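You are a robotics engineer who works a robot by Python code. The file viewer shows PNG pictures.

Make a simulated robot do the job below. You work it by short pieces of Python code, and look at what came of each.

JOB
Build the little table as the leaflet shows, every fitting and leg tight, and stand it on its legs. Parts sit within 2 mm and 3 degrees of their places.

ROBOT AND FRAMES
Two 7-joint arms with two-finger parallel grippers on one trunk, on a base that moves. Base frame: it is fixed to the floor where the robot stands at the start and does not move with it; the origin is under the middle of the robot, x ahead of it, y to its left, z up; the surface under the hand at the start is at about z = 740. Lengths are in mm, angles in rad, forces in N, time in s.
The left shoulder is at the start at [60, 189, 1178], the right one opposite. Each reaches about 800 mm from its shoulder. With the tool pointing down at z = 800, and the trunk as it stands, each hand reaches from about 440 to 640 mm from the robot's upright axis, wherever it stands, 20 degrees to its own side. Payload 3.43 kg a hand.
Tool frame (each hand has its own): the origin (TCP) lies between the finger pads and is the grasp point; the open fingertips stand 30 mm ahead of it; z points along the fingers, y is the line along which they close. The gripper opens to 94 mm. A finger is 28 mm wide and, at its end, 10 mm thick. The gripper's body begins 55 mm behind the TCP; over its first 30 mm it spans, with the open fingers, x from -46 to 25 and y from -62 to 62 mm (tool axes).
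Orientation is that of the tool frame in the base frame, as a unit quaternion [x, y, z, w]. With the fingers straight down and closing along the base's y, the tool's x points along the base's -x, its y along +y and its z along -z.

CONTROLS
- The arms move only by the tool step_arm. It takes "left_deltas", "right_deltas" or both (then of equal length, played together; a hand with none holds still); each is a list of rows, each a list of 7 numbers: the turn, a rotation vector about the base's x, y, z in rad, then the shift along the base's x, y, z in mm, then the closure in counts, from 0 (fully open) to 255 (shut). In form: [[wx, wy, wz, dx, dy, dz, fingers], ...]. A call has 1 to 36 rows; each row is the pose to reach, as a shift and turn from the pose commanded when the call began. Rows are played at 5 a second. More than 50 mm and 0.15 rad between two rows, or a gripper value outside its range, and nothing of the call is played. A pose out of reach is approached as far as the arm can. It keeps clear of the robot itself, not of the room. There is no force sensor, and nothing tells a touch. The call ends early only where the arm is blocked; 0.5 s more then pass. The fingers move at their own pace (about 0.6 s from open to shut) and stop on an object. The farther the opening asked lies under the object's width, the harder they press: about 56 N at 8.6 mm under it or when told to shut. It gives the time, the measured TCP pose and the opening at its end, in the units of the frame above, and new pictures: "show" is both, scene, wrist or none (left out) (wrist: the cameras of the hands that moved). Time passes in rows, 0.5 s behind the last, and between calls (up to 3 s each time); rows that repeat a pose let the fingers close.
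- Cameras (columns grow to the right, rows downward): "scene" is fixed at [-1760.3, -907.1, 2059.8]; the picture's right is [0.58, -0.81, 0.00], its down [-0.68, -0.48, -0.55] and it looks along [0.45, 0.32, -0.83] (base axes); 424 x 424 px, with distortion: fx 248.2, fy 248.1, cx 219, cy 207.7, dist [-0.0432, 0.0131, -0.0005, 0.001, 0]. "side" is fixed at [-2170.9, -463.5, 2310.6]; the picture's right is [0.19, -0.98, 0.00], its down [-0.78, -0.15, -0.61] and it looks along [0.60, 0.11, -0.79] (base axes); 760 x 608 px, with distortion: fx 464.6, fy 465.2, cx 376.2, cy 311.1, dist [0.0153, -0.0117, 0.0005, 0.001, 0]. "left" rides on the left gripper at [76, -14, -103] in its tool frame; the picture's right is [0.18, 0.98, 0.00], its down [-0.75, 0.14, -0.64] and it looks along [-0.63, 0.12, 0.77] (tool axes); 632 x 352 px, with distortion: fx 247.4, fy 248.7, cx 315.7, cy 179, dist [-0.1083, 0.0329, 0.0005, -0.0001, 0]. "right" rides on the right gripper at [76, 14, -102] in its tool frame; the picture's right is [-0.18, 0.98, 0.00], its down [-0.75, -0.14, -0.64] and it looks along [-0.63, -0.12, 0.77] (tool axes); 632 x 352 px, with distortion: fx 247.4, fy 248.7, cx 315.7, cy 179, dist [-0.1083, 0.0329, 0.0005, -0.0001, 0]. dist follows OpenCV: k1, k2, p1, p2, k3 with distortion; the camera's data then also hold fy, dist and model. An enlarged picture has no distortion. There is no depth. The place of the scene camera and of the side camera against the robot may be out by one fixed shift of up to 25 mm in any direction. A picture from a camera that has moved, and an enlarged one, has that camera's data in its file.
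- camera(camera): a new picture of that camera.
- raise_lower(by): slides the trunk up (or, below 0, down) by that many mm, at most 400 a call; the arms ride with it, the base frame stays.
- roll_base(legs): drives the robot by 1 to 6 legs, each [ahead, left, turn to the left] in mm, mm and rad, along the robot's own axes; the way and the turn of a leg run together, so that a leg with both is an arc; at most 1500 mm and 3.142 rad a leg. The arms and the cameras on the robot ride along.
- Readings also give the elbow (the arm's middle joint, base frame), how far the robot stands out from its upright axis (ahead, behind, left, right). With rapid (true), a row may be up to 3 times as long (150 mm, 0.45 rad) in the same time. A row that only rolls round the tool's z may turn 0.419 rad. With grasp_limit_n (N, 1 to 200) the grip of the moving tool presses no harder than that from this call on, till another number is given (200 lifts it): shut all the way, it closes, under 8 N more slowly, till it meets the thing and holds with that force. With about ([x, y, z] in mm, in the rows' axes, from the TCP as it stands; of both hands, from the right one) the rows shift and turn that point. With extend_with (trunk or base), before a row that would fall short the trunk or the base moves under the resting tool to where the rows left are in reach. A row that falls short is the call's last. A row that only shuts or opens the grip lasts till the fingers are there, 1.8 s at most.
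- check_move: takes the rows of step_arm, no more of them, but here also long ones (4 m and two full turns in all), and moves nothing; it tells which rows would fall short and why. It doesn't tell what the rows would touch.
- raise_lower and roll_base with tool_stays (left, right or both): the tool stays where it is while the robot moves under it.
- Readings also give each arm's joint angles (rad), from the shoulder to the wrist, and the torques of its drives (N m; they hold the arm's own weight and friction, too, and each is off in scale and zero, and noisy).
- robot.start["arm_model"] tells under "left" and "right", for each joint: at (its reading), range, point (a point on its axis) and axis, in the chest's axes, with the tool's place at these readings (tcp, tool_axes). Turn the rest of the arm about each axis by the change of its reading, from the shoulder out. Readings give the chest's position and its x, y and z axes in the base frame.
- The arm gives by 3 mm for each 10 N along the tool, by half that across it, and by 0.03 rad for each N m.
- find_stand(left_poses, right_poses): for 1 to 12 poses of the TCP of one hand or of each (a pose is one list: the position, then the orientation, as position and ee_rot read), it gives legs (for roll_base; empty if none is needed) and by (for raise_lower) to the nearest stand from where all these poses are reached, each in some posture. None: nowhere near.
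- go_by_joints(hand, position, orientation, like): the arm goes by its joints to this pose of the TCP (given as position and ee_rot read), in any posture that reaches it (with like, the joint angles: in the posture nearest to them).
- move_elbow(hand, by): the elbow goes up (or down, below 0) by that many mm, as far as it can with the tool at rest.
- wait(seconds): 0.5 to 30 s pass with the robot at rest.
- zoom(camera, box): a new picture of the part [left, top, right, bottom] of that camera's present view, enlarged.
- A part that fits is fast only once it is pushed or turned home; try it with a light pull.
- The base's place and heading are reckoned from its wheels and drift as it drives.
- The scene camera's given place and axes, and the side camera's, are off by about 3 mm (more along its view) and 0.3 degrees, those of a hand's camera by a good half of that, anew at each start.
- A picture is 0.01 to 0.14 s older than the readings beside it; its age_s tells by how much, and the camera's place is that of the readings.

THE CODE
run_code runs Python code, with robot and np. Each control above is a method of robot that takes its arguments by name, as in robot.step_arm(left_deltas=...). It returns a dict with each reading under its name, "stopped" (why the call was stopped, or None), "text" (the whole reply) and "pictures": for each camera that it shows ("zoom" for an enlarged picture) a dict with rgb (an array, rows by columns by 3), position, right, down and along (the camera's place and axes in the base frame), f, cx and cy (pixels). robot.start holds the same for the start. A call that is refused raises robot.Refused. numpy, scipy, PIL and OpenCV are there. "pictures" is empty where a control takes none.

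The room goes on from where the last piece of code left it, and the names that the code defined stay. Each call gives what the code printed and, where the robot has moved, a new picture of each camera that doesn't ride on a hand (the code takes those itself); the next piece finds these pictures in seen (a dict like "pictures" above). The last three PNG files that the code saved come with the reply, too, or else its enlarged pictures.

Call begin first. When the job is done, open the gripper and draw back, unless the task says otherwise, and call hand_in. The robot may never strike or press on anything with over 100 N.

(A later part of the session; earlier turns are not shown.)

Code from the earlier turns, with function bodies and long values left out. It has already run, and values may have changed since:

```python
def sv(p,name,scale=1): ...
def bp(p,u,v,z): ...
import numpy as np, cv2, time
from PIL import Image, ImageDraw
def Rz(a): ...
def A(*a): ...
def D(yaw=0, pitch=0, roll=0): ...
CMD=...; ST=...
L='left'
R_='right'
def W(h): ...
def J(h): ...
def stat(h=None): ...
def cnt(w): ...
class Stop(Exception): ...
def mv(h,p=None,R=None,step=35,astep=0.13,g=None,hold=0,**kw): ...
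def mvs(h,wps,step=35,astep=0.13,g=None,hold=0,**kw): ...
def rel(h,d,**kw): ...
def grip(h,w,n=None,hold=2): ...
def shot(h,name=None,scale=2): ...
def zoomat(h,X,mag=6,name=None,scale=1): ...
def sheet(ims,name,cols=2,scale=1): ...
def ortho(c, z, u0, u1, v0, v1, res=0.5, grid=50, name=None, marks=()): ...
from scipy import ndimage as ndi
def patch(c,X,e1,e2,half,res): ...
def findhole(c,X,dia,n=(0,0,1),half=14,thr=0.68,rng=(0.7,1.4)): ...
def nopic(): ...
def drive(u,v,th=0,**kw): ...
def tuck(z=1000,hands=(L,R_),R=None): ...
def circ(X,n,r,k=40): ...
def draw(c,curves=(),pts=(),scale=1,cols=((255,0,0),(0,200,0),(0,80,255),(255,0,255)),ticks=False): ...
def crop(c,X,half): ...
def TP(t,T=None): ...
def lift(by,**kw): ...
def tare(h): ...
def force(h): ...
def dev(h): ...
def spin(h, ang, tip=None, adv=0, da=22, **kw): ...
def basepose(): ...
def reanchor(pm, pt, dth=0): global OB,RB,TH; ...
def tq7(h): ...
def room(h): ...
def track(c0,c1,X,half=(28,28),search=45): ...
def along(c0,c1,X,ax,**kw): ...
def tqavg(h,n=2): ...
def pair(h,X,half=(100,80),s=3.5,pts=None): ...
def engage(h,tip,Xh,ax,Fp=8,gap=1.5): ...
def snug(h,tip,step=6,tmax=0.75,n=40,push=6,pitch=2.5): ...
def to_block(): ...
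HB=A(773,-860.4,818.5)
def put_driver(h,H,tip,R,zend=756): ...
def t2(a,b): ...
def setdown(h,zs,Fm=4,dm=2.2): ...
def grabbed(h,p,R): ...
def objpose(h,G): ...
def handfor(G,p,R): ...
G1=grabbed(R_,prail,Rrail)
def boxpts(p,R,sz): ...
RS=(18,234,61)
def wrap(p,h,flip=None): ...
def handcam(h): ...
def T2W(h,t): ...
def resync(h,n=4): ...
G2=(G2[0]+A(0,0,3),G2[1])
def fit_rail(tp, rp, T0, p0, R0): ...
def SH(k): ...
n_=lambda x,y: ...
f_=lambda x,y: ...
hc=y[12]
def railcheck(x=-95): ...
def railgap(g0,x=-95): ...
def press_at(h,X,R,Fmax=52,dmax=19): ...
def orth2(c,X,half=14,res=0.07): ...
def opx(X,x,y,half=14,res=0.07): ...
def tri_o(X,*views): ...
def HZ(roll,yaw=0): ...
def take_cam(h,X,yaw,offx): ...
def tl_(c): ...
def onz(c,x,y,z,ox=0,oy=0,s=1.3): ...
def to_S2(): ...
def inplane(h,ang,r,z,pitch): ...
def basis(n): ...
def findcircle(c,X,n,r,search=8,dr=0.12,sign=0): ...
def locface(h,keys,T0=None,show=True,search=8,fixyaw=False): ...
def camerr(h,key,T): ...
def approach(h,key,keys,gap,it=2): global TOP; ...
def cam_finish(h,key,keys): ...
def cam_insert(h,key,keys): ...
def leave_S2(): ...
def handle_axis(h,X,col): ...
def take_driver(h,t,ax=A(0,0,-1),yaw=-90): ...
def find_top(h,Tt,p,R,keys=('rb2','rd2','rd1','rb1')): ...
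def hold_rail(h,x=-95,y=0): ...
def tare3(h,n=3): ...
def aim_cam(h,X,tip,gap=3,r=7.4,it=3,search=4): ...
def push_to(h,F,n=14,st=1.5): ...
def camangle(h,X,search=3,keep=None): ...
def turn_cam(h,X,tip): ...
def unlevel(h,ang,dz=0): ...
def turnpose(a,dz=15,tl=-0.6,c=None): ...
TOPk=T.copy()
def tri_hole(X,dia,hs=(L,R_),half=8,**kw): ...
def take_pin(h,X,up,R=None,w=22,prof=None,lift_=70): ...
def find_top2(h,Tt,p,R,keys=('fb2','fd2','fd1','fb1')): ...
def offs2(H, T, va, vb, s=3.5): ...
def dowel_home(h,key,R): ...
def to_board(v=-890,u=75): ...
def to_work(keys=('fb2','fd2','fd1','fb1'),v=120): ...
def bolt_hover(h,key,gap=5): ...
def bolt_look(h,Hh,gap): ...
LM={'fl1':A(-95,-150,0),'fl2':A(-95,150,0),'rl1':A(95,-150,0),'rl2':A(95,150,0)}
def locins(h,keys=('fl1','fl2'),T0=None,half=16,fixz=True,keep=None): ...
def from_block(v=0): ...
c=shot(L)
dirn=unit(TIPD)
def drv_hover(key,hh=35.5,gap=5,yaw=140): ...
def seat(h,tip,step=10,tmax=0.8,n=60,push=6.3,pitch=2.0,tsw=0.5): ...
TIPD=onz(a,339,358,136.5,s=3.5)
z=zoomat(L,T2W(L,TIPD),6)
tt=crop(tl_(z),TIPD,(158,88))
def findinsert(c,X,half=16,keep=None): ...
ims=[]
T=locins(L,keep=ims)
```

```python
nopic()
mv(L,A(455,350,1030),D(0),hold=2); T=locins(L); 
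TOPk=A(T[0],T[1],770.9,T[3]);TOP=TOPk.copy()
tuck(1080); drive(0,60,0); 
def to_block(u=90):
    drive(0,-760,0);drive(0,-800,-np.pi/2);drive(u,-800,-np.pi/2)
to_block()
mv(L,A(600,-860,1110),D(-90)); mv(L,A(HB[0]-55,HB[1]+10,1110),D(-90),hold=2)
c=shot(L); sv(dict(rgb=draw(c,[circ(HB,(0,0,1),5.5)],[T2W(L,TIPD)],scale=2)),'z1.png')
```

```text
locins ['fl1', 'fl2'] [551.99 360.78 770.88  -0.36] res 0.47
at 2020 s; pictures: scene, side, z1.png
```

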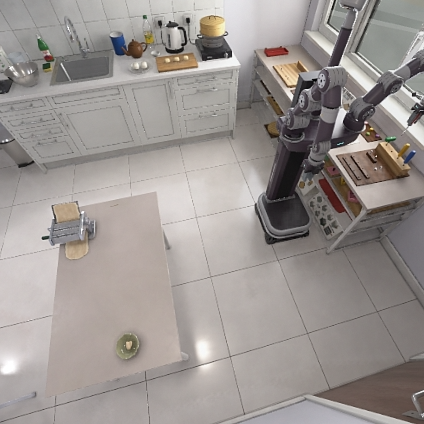

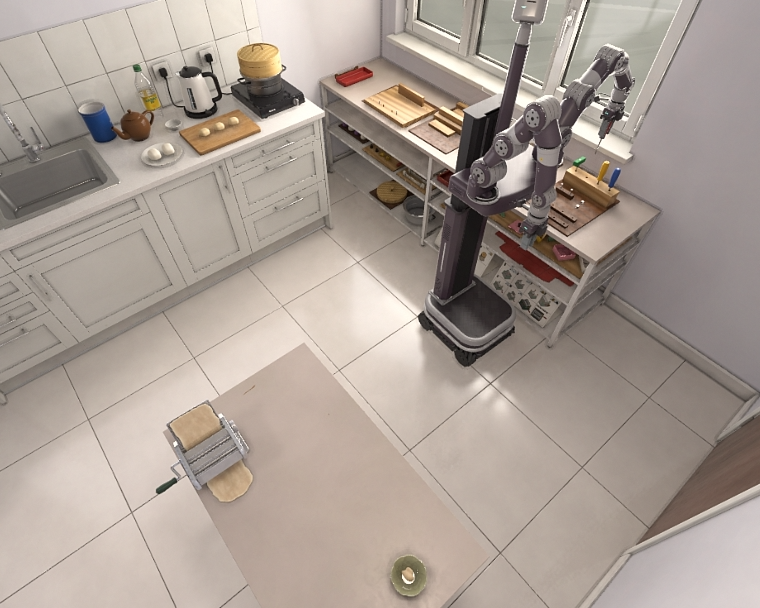

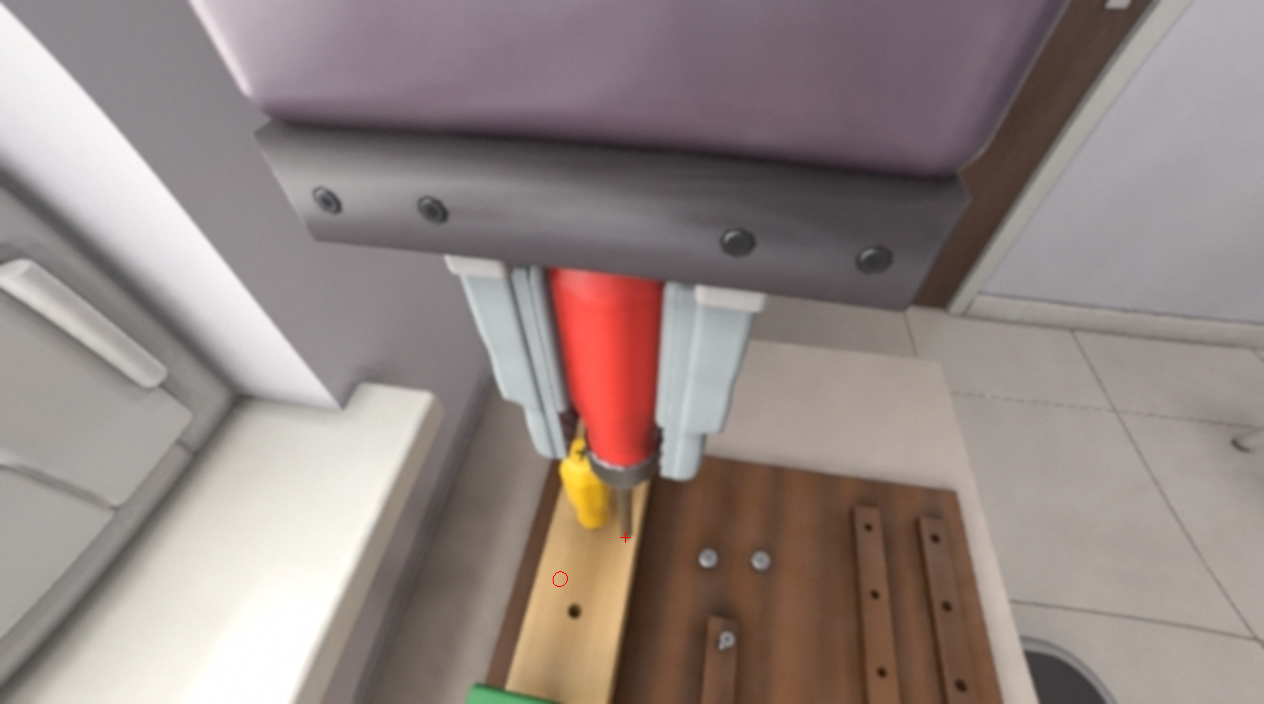

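```python
nopic()
def return_driver(px,c,Ht,Rg=None):
    Hm=bp(c,px[0]/2,px[1]/2,818.5); z=zoomat(L,Hm,6); f=findhole(z,Hm,11,half=12,thr=0.8); print(Hm,f)
    reanchor(f[0],Ht,0);Rg=D(-90)
    mv(L,A(Ht[0],Ht[1],1110)-Rg@A(TIPD[0],TIPD[1],0),Rg,hold=1)
    mv(L,Ht+A(0,0,70)-Rg@TIPD,Rg,step=20,hold=2)
    z=zoomat(L,Ht,5); f=findhole(z,Ht,11,half=12,thr=0.8); print(f)
    if f and np.linalg.norm(f[0]-Ht)<5: put_driver(L,f[0],TIPD,Rg)
    else: raise Stop('hole?')
return_driver((574,611),c,HB)
sv(shot(L),'z2.png',1.5)
mv(L,A(600,-860,1080),D(-90));tuck(1080)
drive(70,-800,-np.pi/2); drive(70,30,-np.pi/2)
b=basepose(); mvs(L,[(A(480,-200,1080),D(-45)),(A(700,-10,1020),D(0))],g=cnt(94),hold=2)
c=shot(L); sv(c,'z1.png',2); stat()
```

```text
[ 756.6  -840.04  818.5 ] (array([ 757.41, -840.87,  818.5 ]), np.float64(10.821856279065079))
reanchor [ 15.59 -19.53] 0 base [ 106.42 -824.81   -1.57]
(array([ 771.17, -859.29,  818.5 ]), np.float64(10.826561434191333))
hole [ 771.59 -858.88  818.5 ]
stopped at tip z 752 (7.398554876329693, 1.8999999999999777)
left p [ 700.8    -9.15 1018.  ] err [ 0.8   0.85 -2.  ] rerr [-0.06 -0.15 -0.22] w 93.9 q [ 1.67  0.69  0.34  1.5   0.    0.61 -0.1 ]
right p [-116.93 -302.15 1081.  ] err [0.08 0.21 0.9 ] rerr [0. 0. 0.] w 20.5 q [ 0.01  0.42 -0.12  2.56 -0.01  0.28  0.01]
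base [77.26  9.87 -1.58] chest z 1250.1 t 2052.2
at 2052 s; pictures: scene, side, z2.png, z1.png
```

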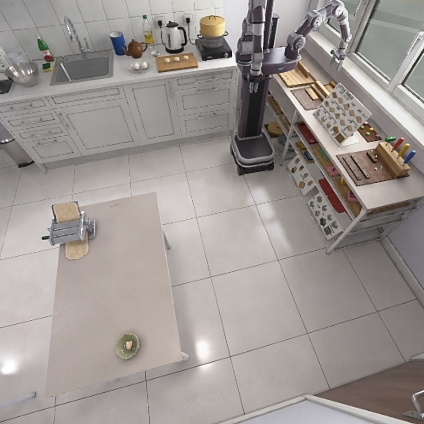

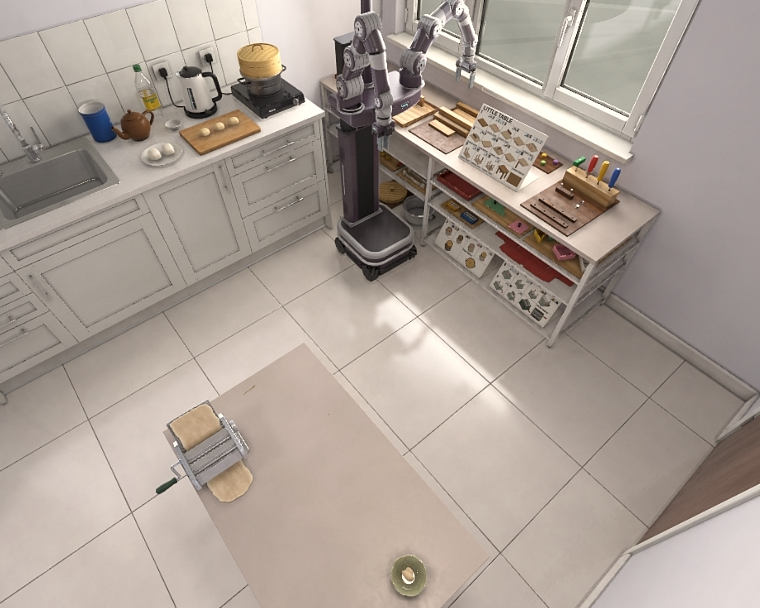

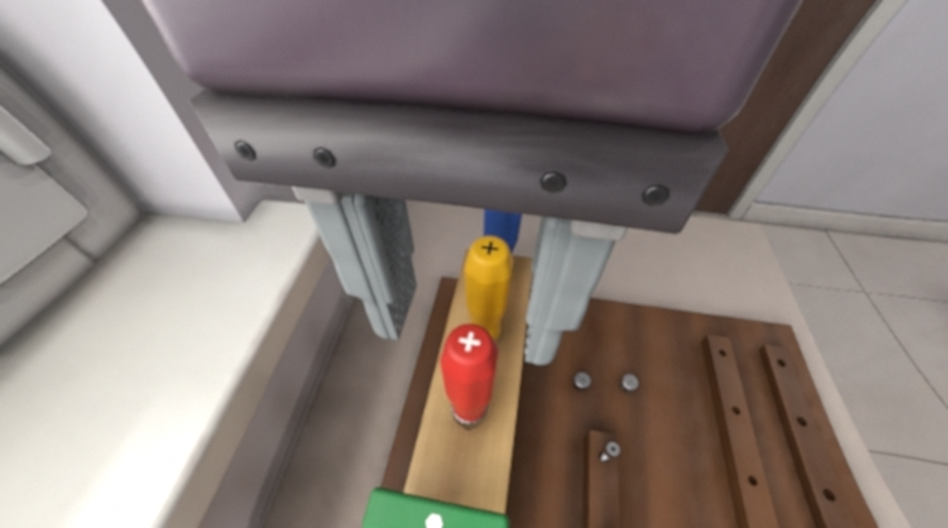

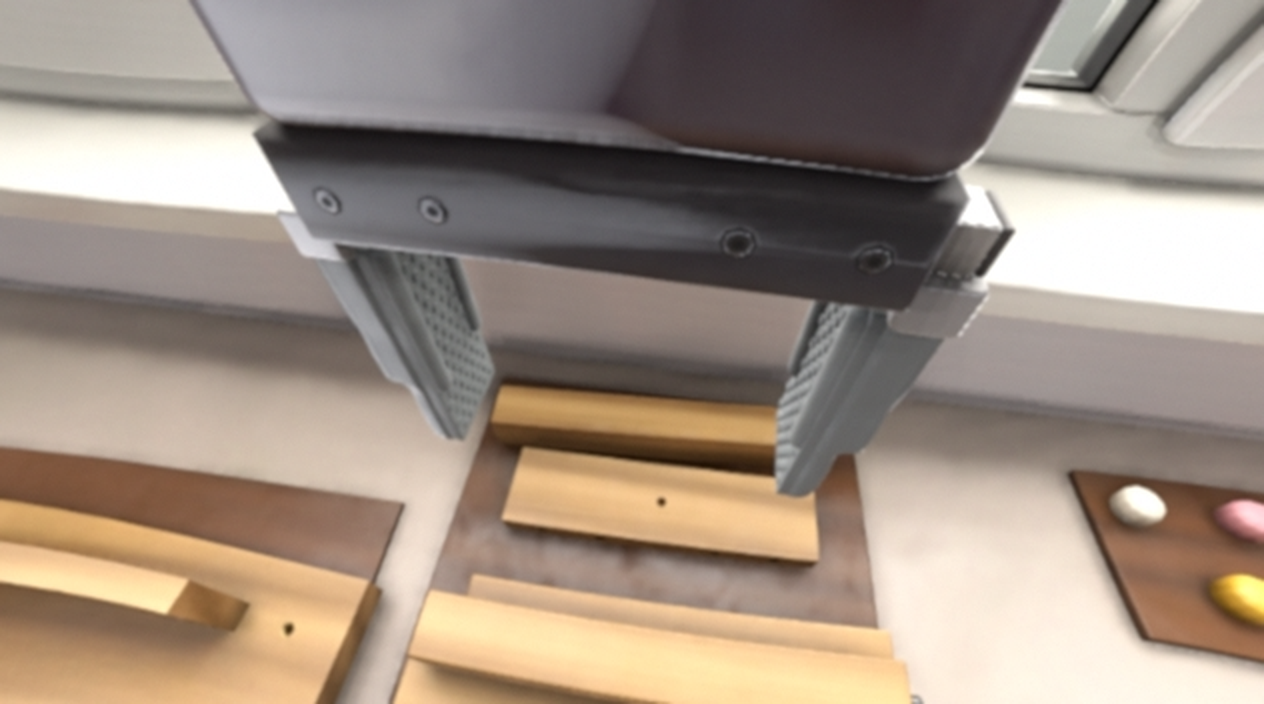

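```python
nopic()
g=bp(c,288/2,628/2,770.9);z=zoomat(L,g,5);f=findinsert(z,g);print(g,f,TP(LM['rl1']))
print(bp(c,661/2,501/2,764))
reanchor(f[0],TP(LM['rl1']))
b=basepose(); drive(112,40,-np.pi/2); print(basepose())
mv(L,A(760,60,930),D(-90),hold=2); c1=shot(L)
mv(L,A(760,-100,930),D(90),hold=2); c2=shot(L)
sheet([c1,c2],'z1.png',1,2)
o1=ortho(c1,764,690,900,-200,160,0.4,grid=50);o2=ortho(c2,764,690,900,-200,160,0.4,grid=50);sheet([o1,o2],'z2.png',1,1.3)
```

```text
[632.58 206.23 770.9 ] (array([632.66, 207.27, 770.9 ]), np.float64(5.327336055867583)) [646.04 210.18 770.9 ]
[771.84 -23.6  764.  ]
reanchor [13.37  2.91] 0 base [90.63 12.78 -1.58]
[108.58  40.6   -1.57]
at 2064 s; pictures: scene, side, z1.png, z2.png
```

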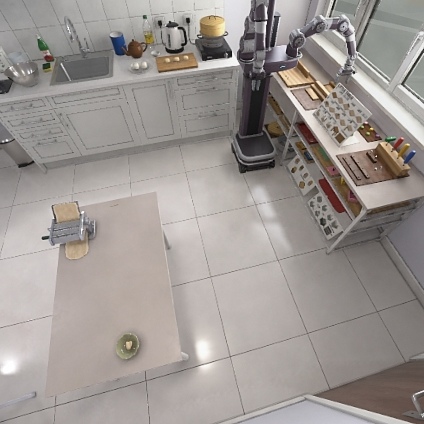

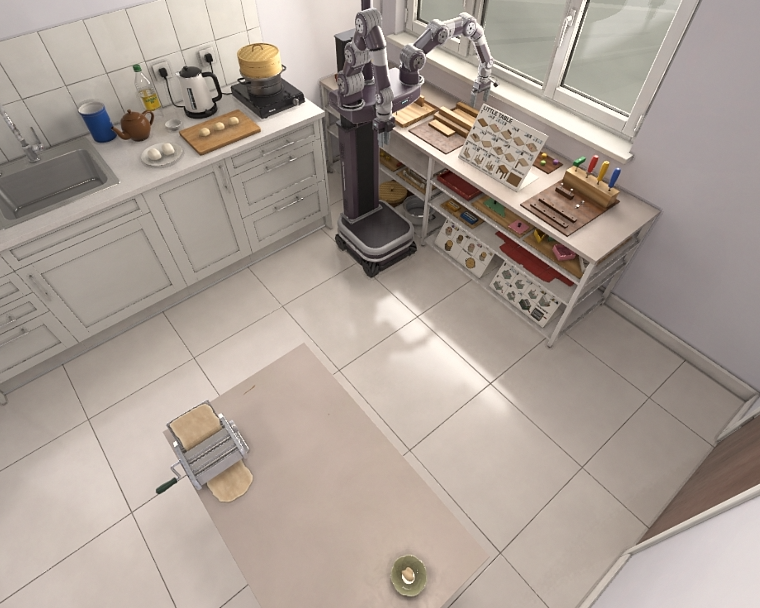

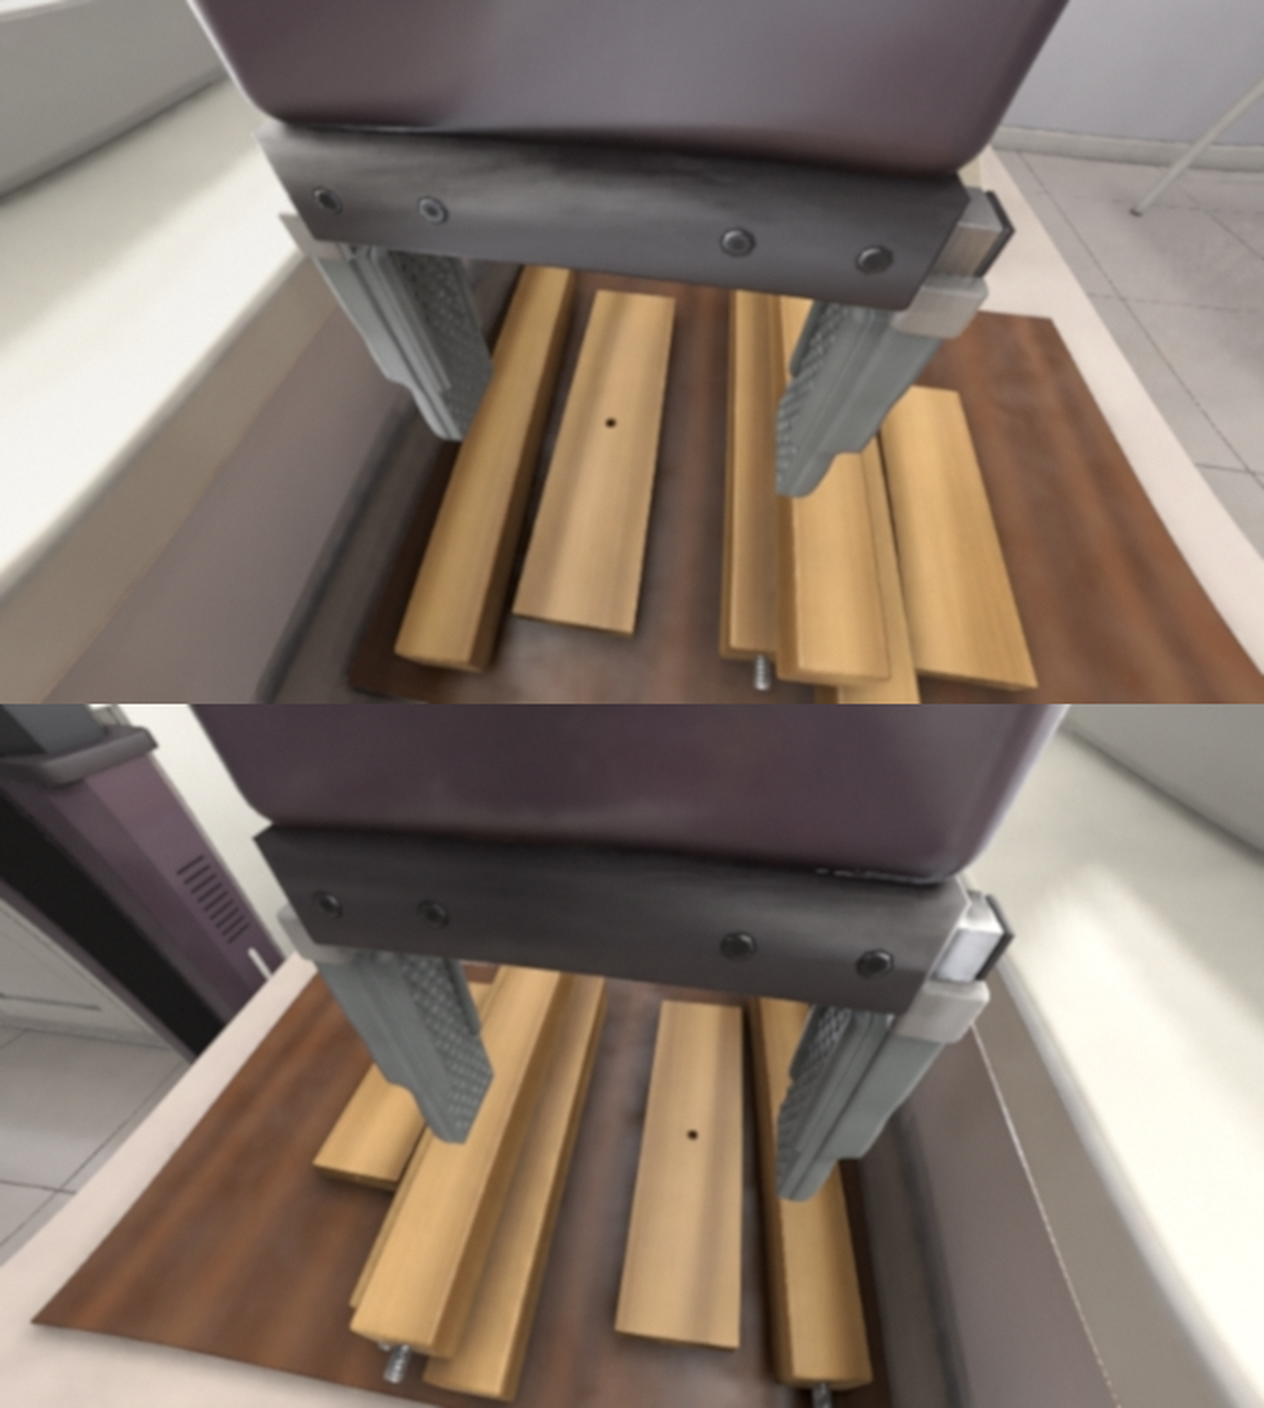

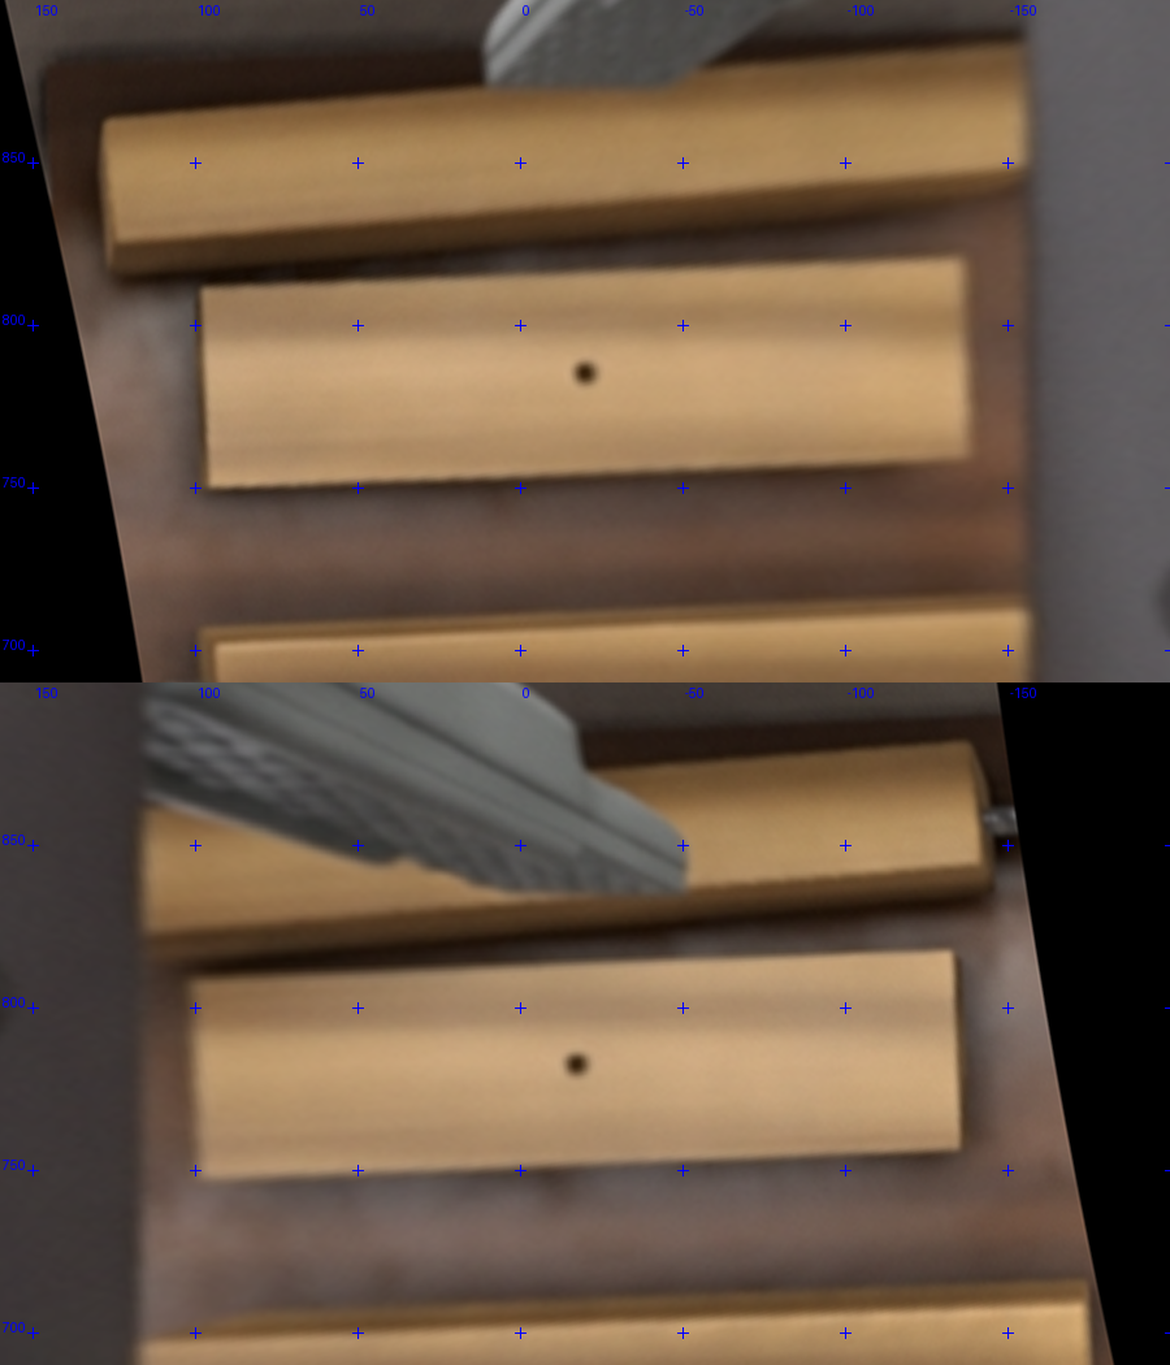

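```python
nopic()
lift(1170-ST['chest position'][2])
RC=A(784.2,-18.5,756);ryaw=2.2
Rg=D(-90+ryaw); pg=RC+Rz(ryaw)@A(-1.5,-93,0);pg[2]=785.5
mv(L,A(770,-60,900),D(0)); mv(L,pg+A(0,0,70),Rg,g=cnt(69),hold=2); mv(L,pg+A(0,0,33),Rg,step=10,hold=2)
z=zoomat(L,pg-A(0,0,15),2.2)
fing=[boxpts(pg+Rg@A(0,sg*39.5,17),Rg,(28,10,26)) for sg in (-1,1)]
sv(dict(rgb=draw(z,[boxpts(RC,Rz(ryaw),(60,230,18))]+fing,scale=2)),'z1.png');stat(L)
```

```text
left p [ 784.31 -114.89  818.1 ] err [-1.96 -3.4  -0.4 ] rerr [ 0.09  0.21 -0.17] w 68.5 q [ 1.38  1.16  0.29  1.07  0.    0.64 -1.34]
at 2073 s; pictures: scene, side, z1.png
```

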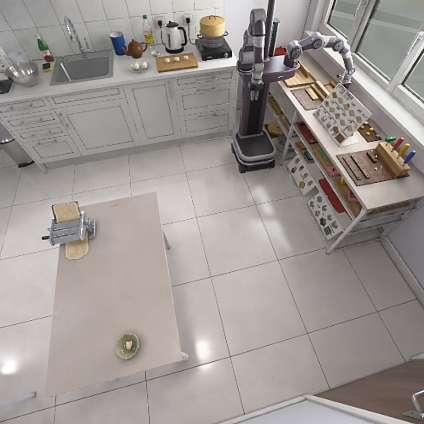

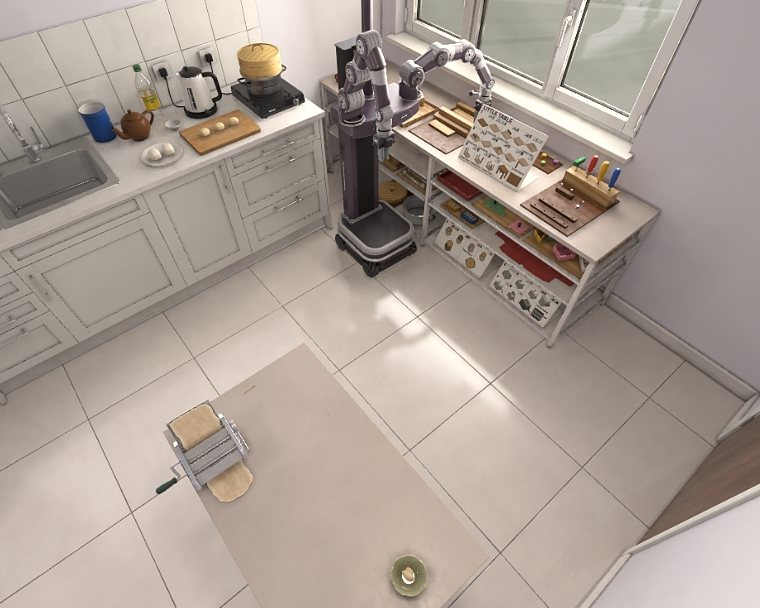

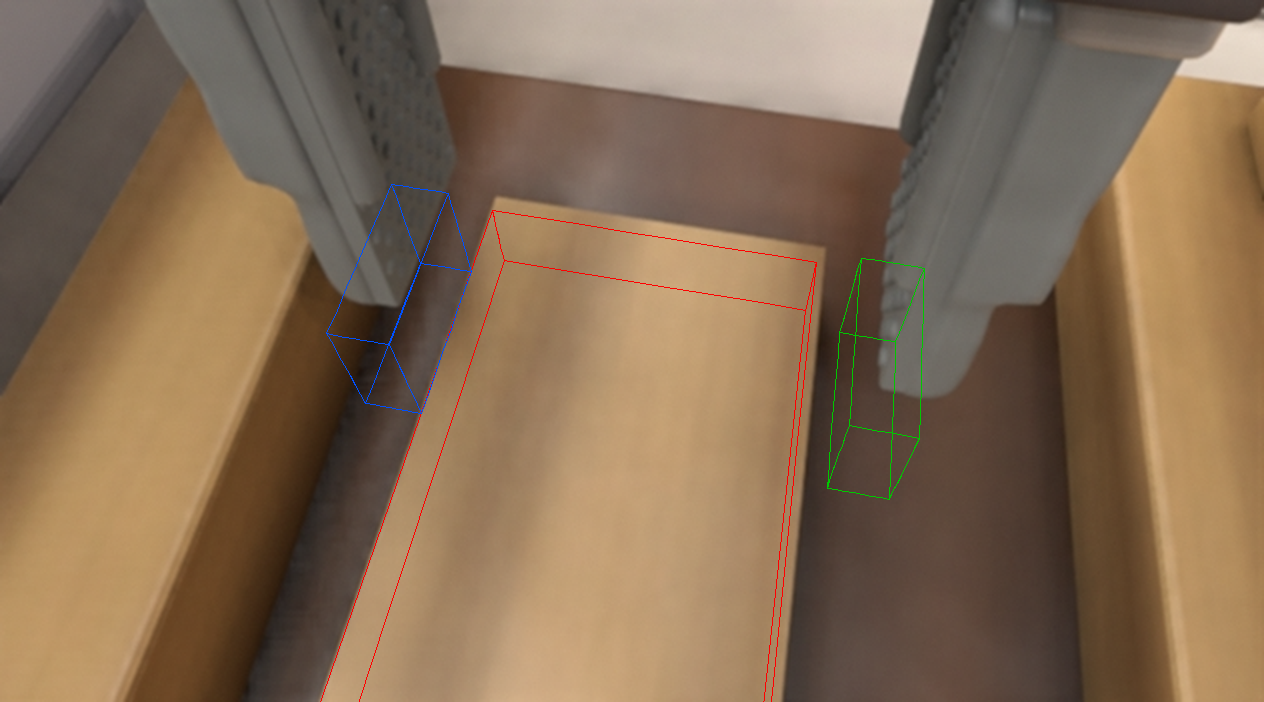

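```python
nopic()
resync(L); pg=pg+A(-0.7,0,0)
mv(L,pg+A(0,0,33),Rg,hold=1); tare(L)
for dz in (22,12,6,0):
    mv(L,pg+A(0,0,dz),Rg,step=4,hold=1);print(dz,dev(L),force(L))
    if force(L)[2]<-7 or dev(L)[2]>4: raise Stop('touch')
print(grip(L,0,hold=5),dev(L),force(L))
z0=shot(L)
mv(L,pg+A(-4,0,15),Rg,step=3,hold=2); z1=shot(L); print(W(L))
sheet([z0,z1],'z1.png',1,1.7)
```

```text
resync left [-0.96 -2.14 -0.9 ] [ 0.12  0.14 -0.17]
22 [0.17 0.17 0.  ] [ 0.8  -0.42 -0.68]
12 [-0.1   0.74 -0.3 ] [ 0.55 -0.03  0.11]
6 [ 0.31  0.31 -0.3 ] [-0.94  0.45  0.79]
0 [ 0.08 -0.46 -0.2 ] [ 0.75 -0.18  0.06]
59.5 [ 0.09 -0.04 -0.1 ] [ 0.59 -0.02  0.46]
59.5
at 2083 s; pictures: scene, side, z1.png
```

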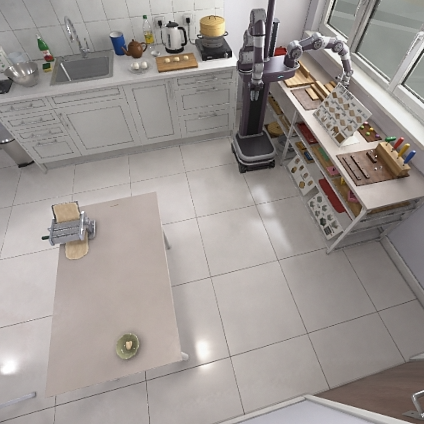

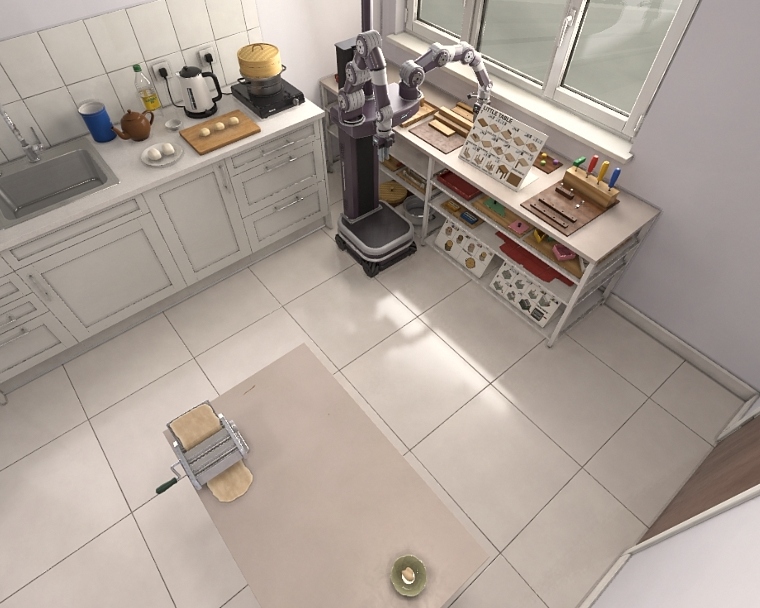

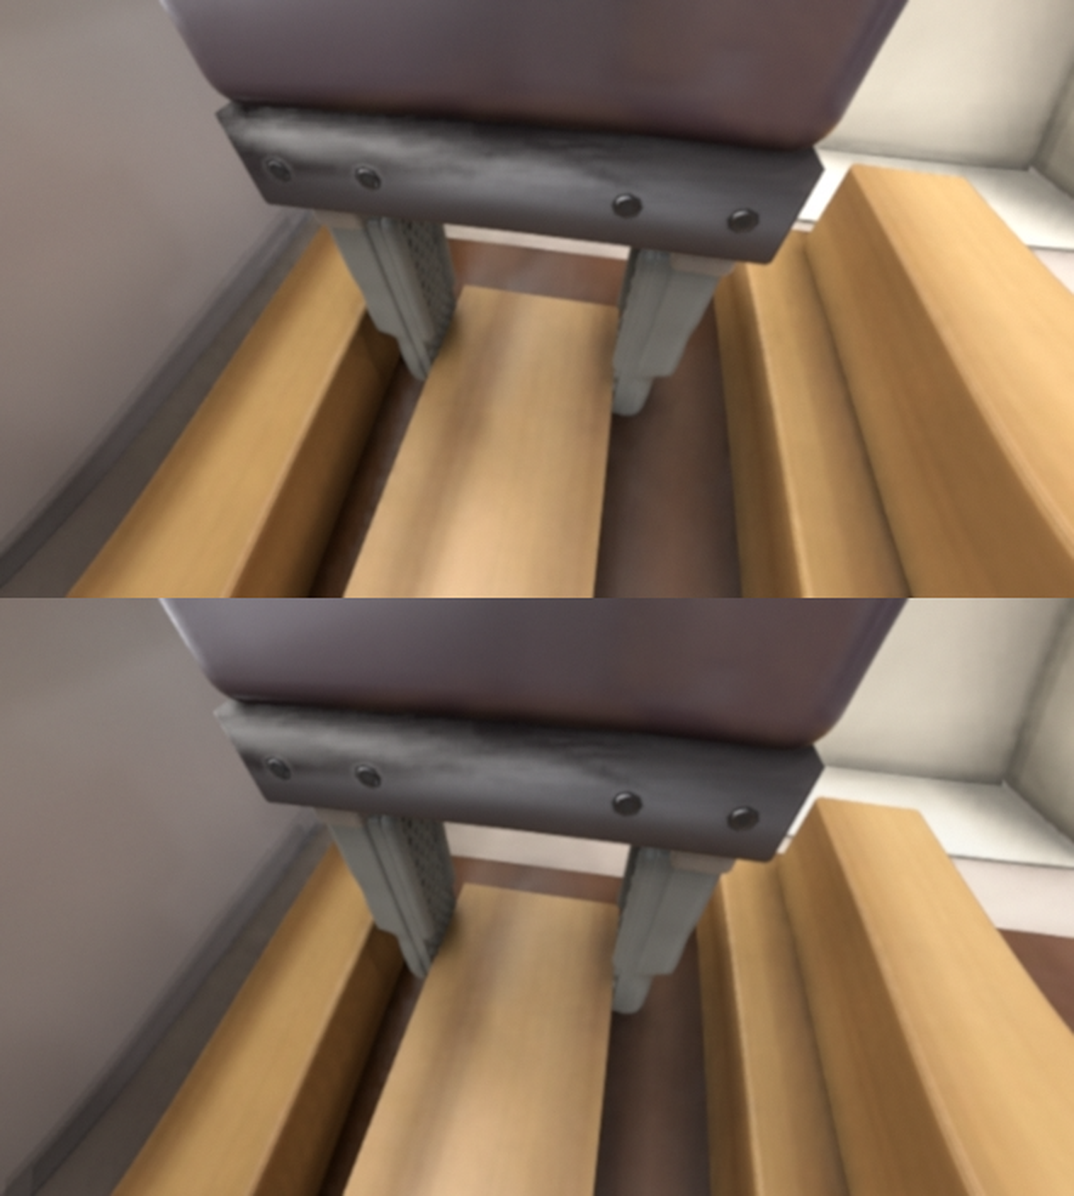

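```python
nopic()
pd=A(480,-10-93,785.5);Rd=D(-90)
mv(L,A(778,pg[1],890),Rg,step=15); mv(L,pd+A(0,0,105),Rd,step=20,hold=1); mv(L,pd+A(0,0,12),Rd,step=15,hold=2); stat(L)
zz=setdown(L,[793,790,787.5,786,784.5,783],Fm=3,dm=1.8)
grip(L,80,hold=3); rel(L,(0,0,90),step=20,hold=1)
mv(L,A(480,-50,900),Rd,g=cnt(94),hold=2); c=shot(L); sv(dict(rgb=draw(c,[boxpts(A(480,-10,756),np.eye(3),(60,230,18))],scale=2)),'z1.png')
```

```text
left p [ 479.48 -102.14  797.1 ] err [-0.52  0.86 -0.4 ] rerr [-0.09 -0.21  0.28] w 59.5 q [ 1.15  0.04  1.64  1.45  0.01  0.01 -1.16]
down at 783 [-1.78 -0.06 -3.67] 2.2999999999999545
at 2099 s; pictures: scene, side, z1.png
```

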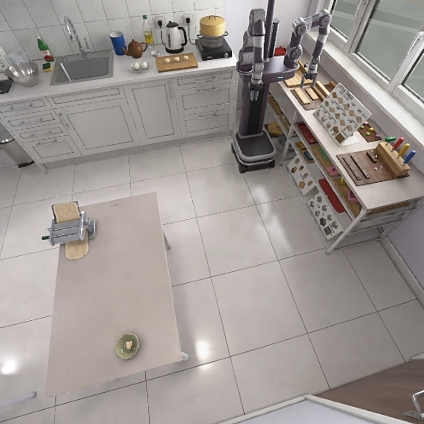

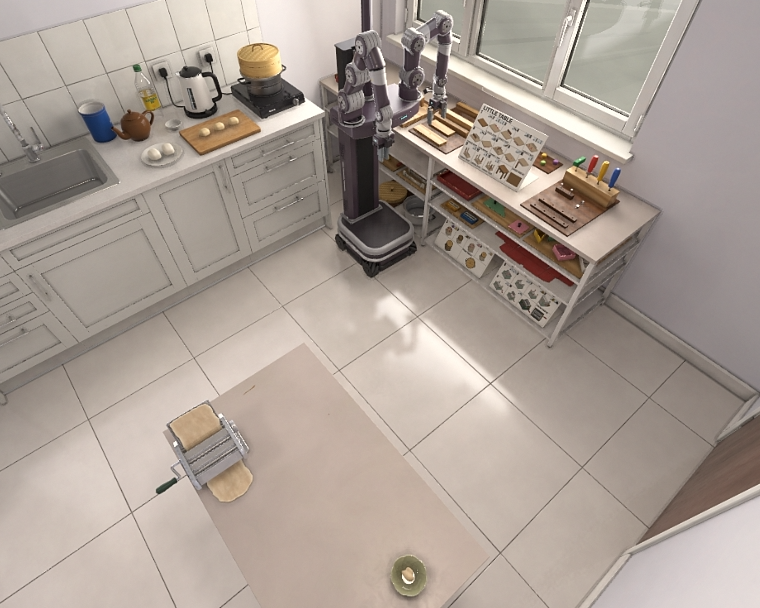

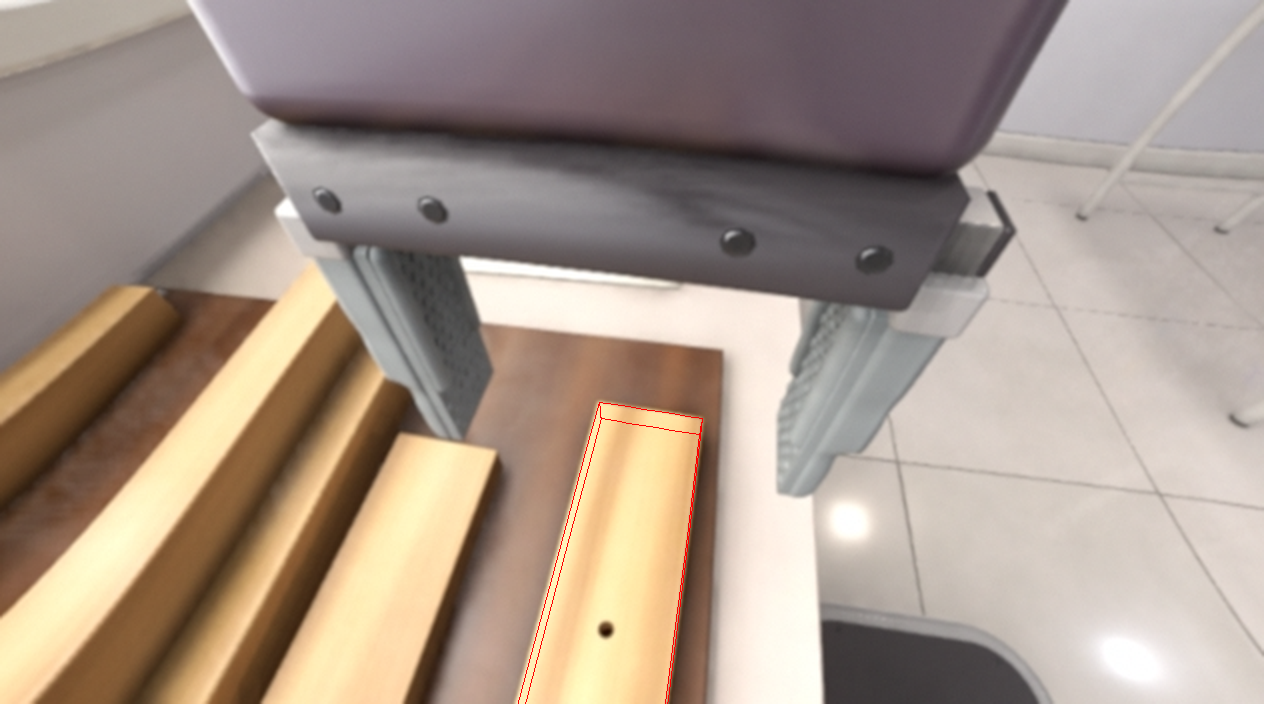

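```python
nopic()
mv(L,A(480,-100,980),D(-90)); tuck(1000); drive(0,0,-np.pi/2); drive(0,0,0); drive(70,70,0)
lift(1130-ST['chest position'][2])
mv(L,A(450,350,930),D(0),hold=2); c=shot(L); sv(dict(rgb=draw(c,[boxpts(TP((0,0,-12.5),TOPk),Rz(0),(270,375,25))],scale=2)),'z1.png')
T=locins(L,T0=TOPk,half=30)
print('G1',G1,'G2',G2,'RS',RS,'hc',hc)
```

```text
locins ['fl1', 'fl2'] [558.66 343.95 770.9   -0.36] res 0.97
G1 (array([-64.62,   0.05,  23.5 ]), array([[ 0.,  1., -0.],
       [ 0., -0., -1.],
       [-1.,  0.,  0.]])) G2 (array([ 0. ,  0. , 33.5]), array([[ 0., -1.,  0.],
       [-1., -0.,  0.],
       [ 0.,  0., -1.]])) RS (18, 234, 61) hc -5.400788598847214
at 2115 s; pictures: scene, side, z1.png
```

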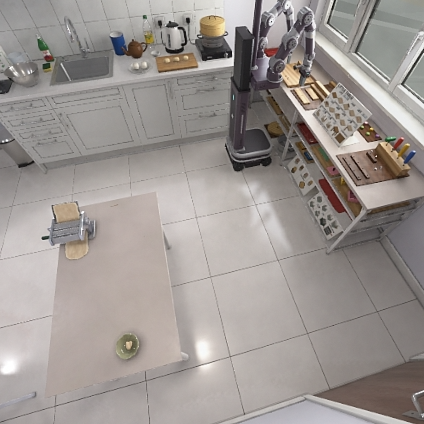

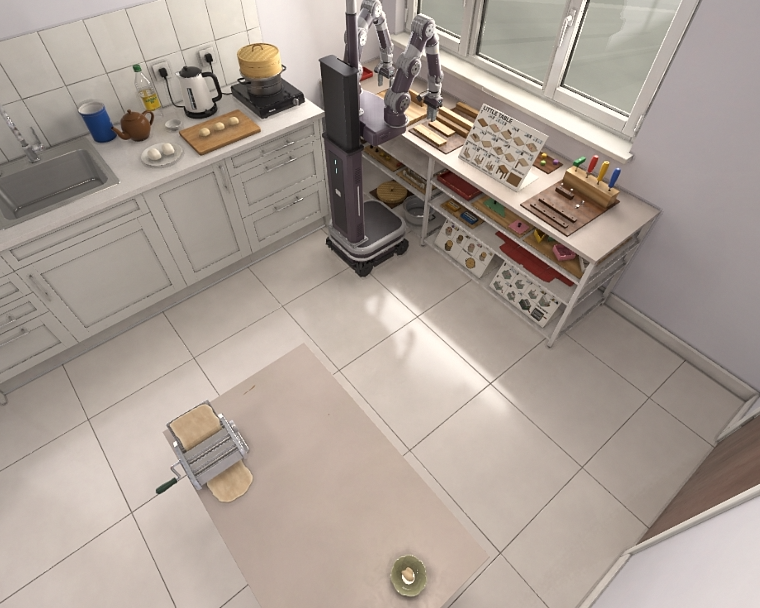

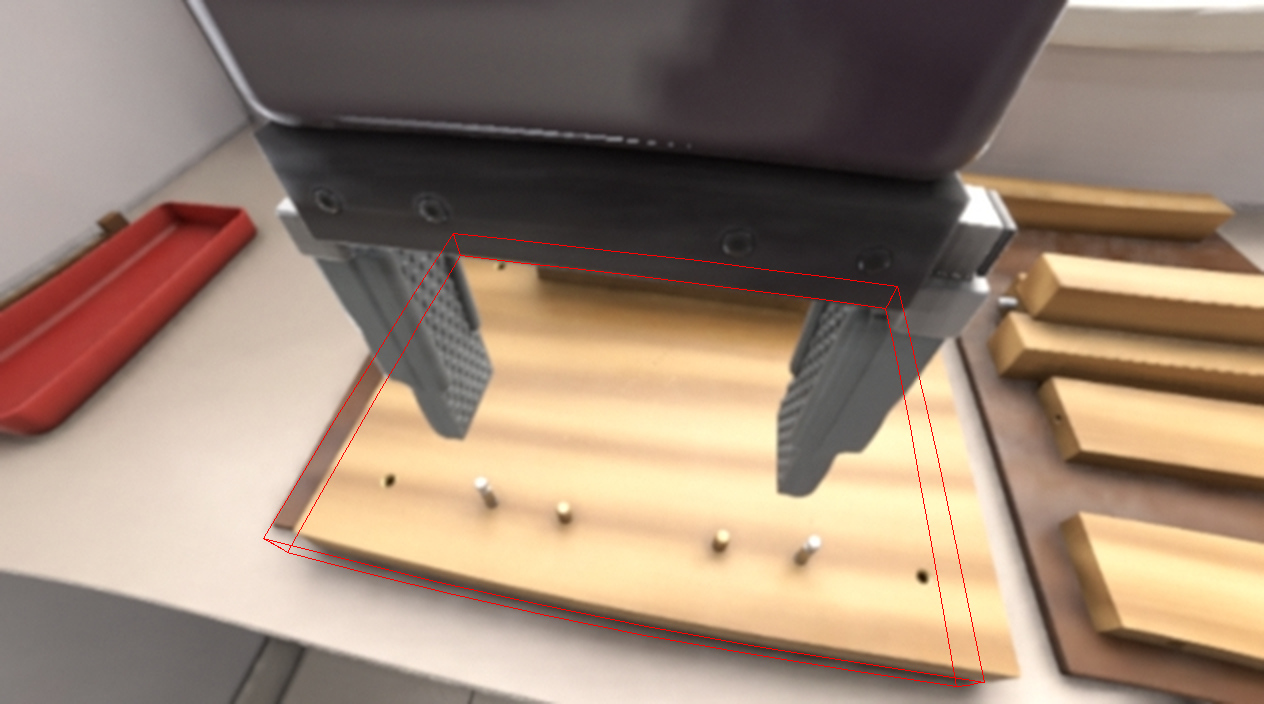

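```python
nopic()
reanchor(T,TOPk,T[3]-TOPk[3]); TOP=TOPk.copy()
tuck(960); drive(90,120,0); resync(L); resync(R_)
mv(L,A(450,350,930),D(0),hold=2); TOP=locins(L)
mv(R_,A(480,-50,880),D(90),g=cnt(90),hold=2)
X=A(480,-10,765);z=zoomat(R_,X,5);f=findhole(z,X,6.5,half=22,rng=(0.6,1.5));print(f)
c=shot(R_); RC=A(f[0][0],f[0][1],756); sv(dict(rgb=draw(c,[boxpts(RC,np.eye(3),(60,234,18))],scale=2)),'z1.png')
ortho(c,765,430,530,-140,120,0.25,grid=25,name='z2.png');
```

```text
reanchor [-6.68 16.83] 0.0 base [61.08 92.34  0.01]
resync left [ 0.1  -1.22  0.15] [ 0.02 -0.05 -0.  ]
resync right [-0.97 -0.1  -0.77] [-0.02  0.05 -0.  ]
locins ['fl1', 'fl2'] [551.5  361.6  770.9   -0.41] res 2.92
(array([472.7 ,  -3.64, 765.  ]), np.float64(7.368238201056433))
at 2128 s; pictures: scene, side, z1.png, z2.png
```

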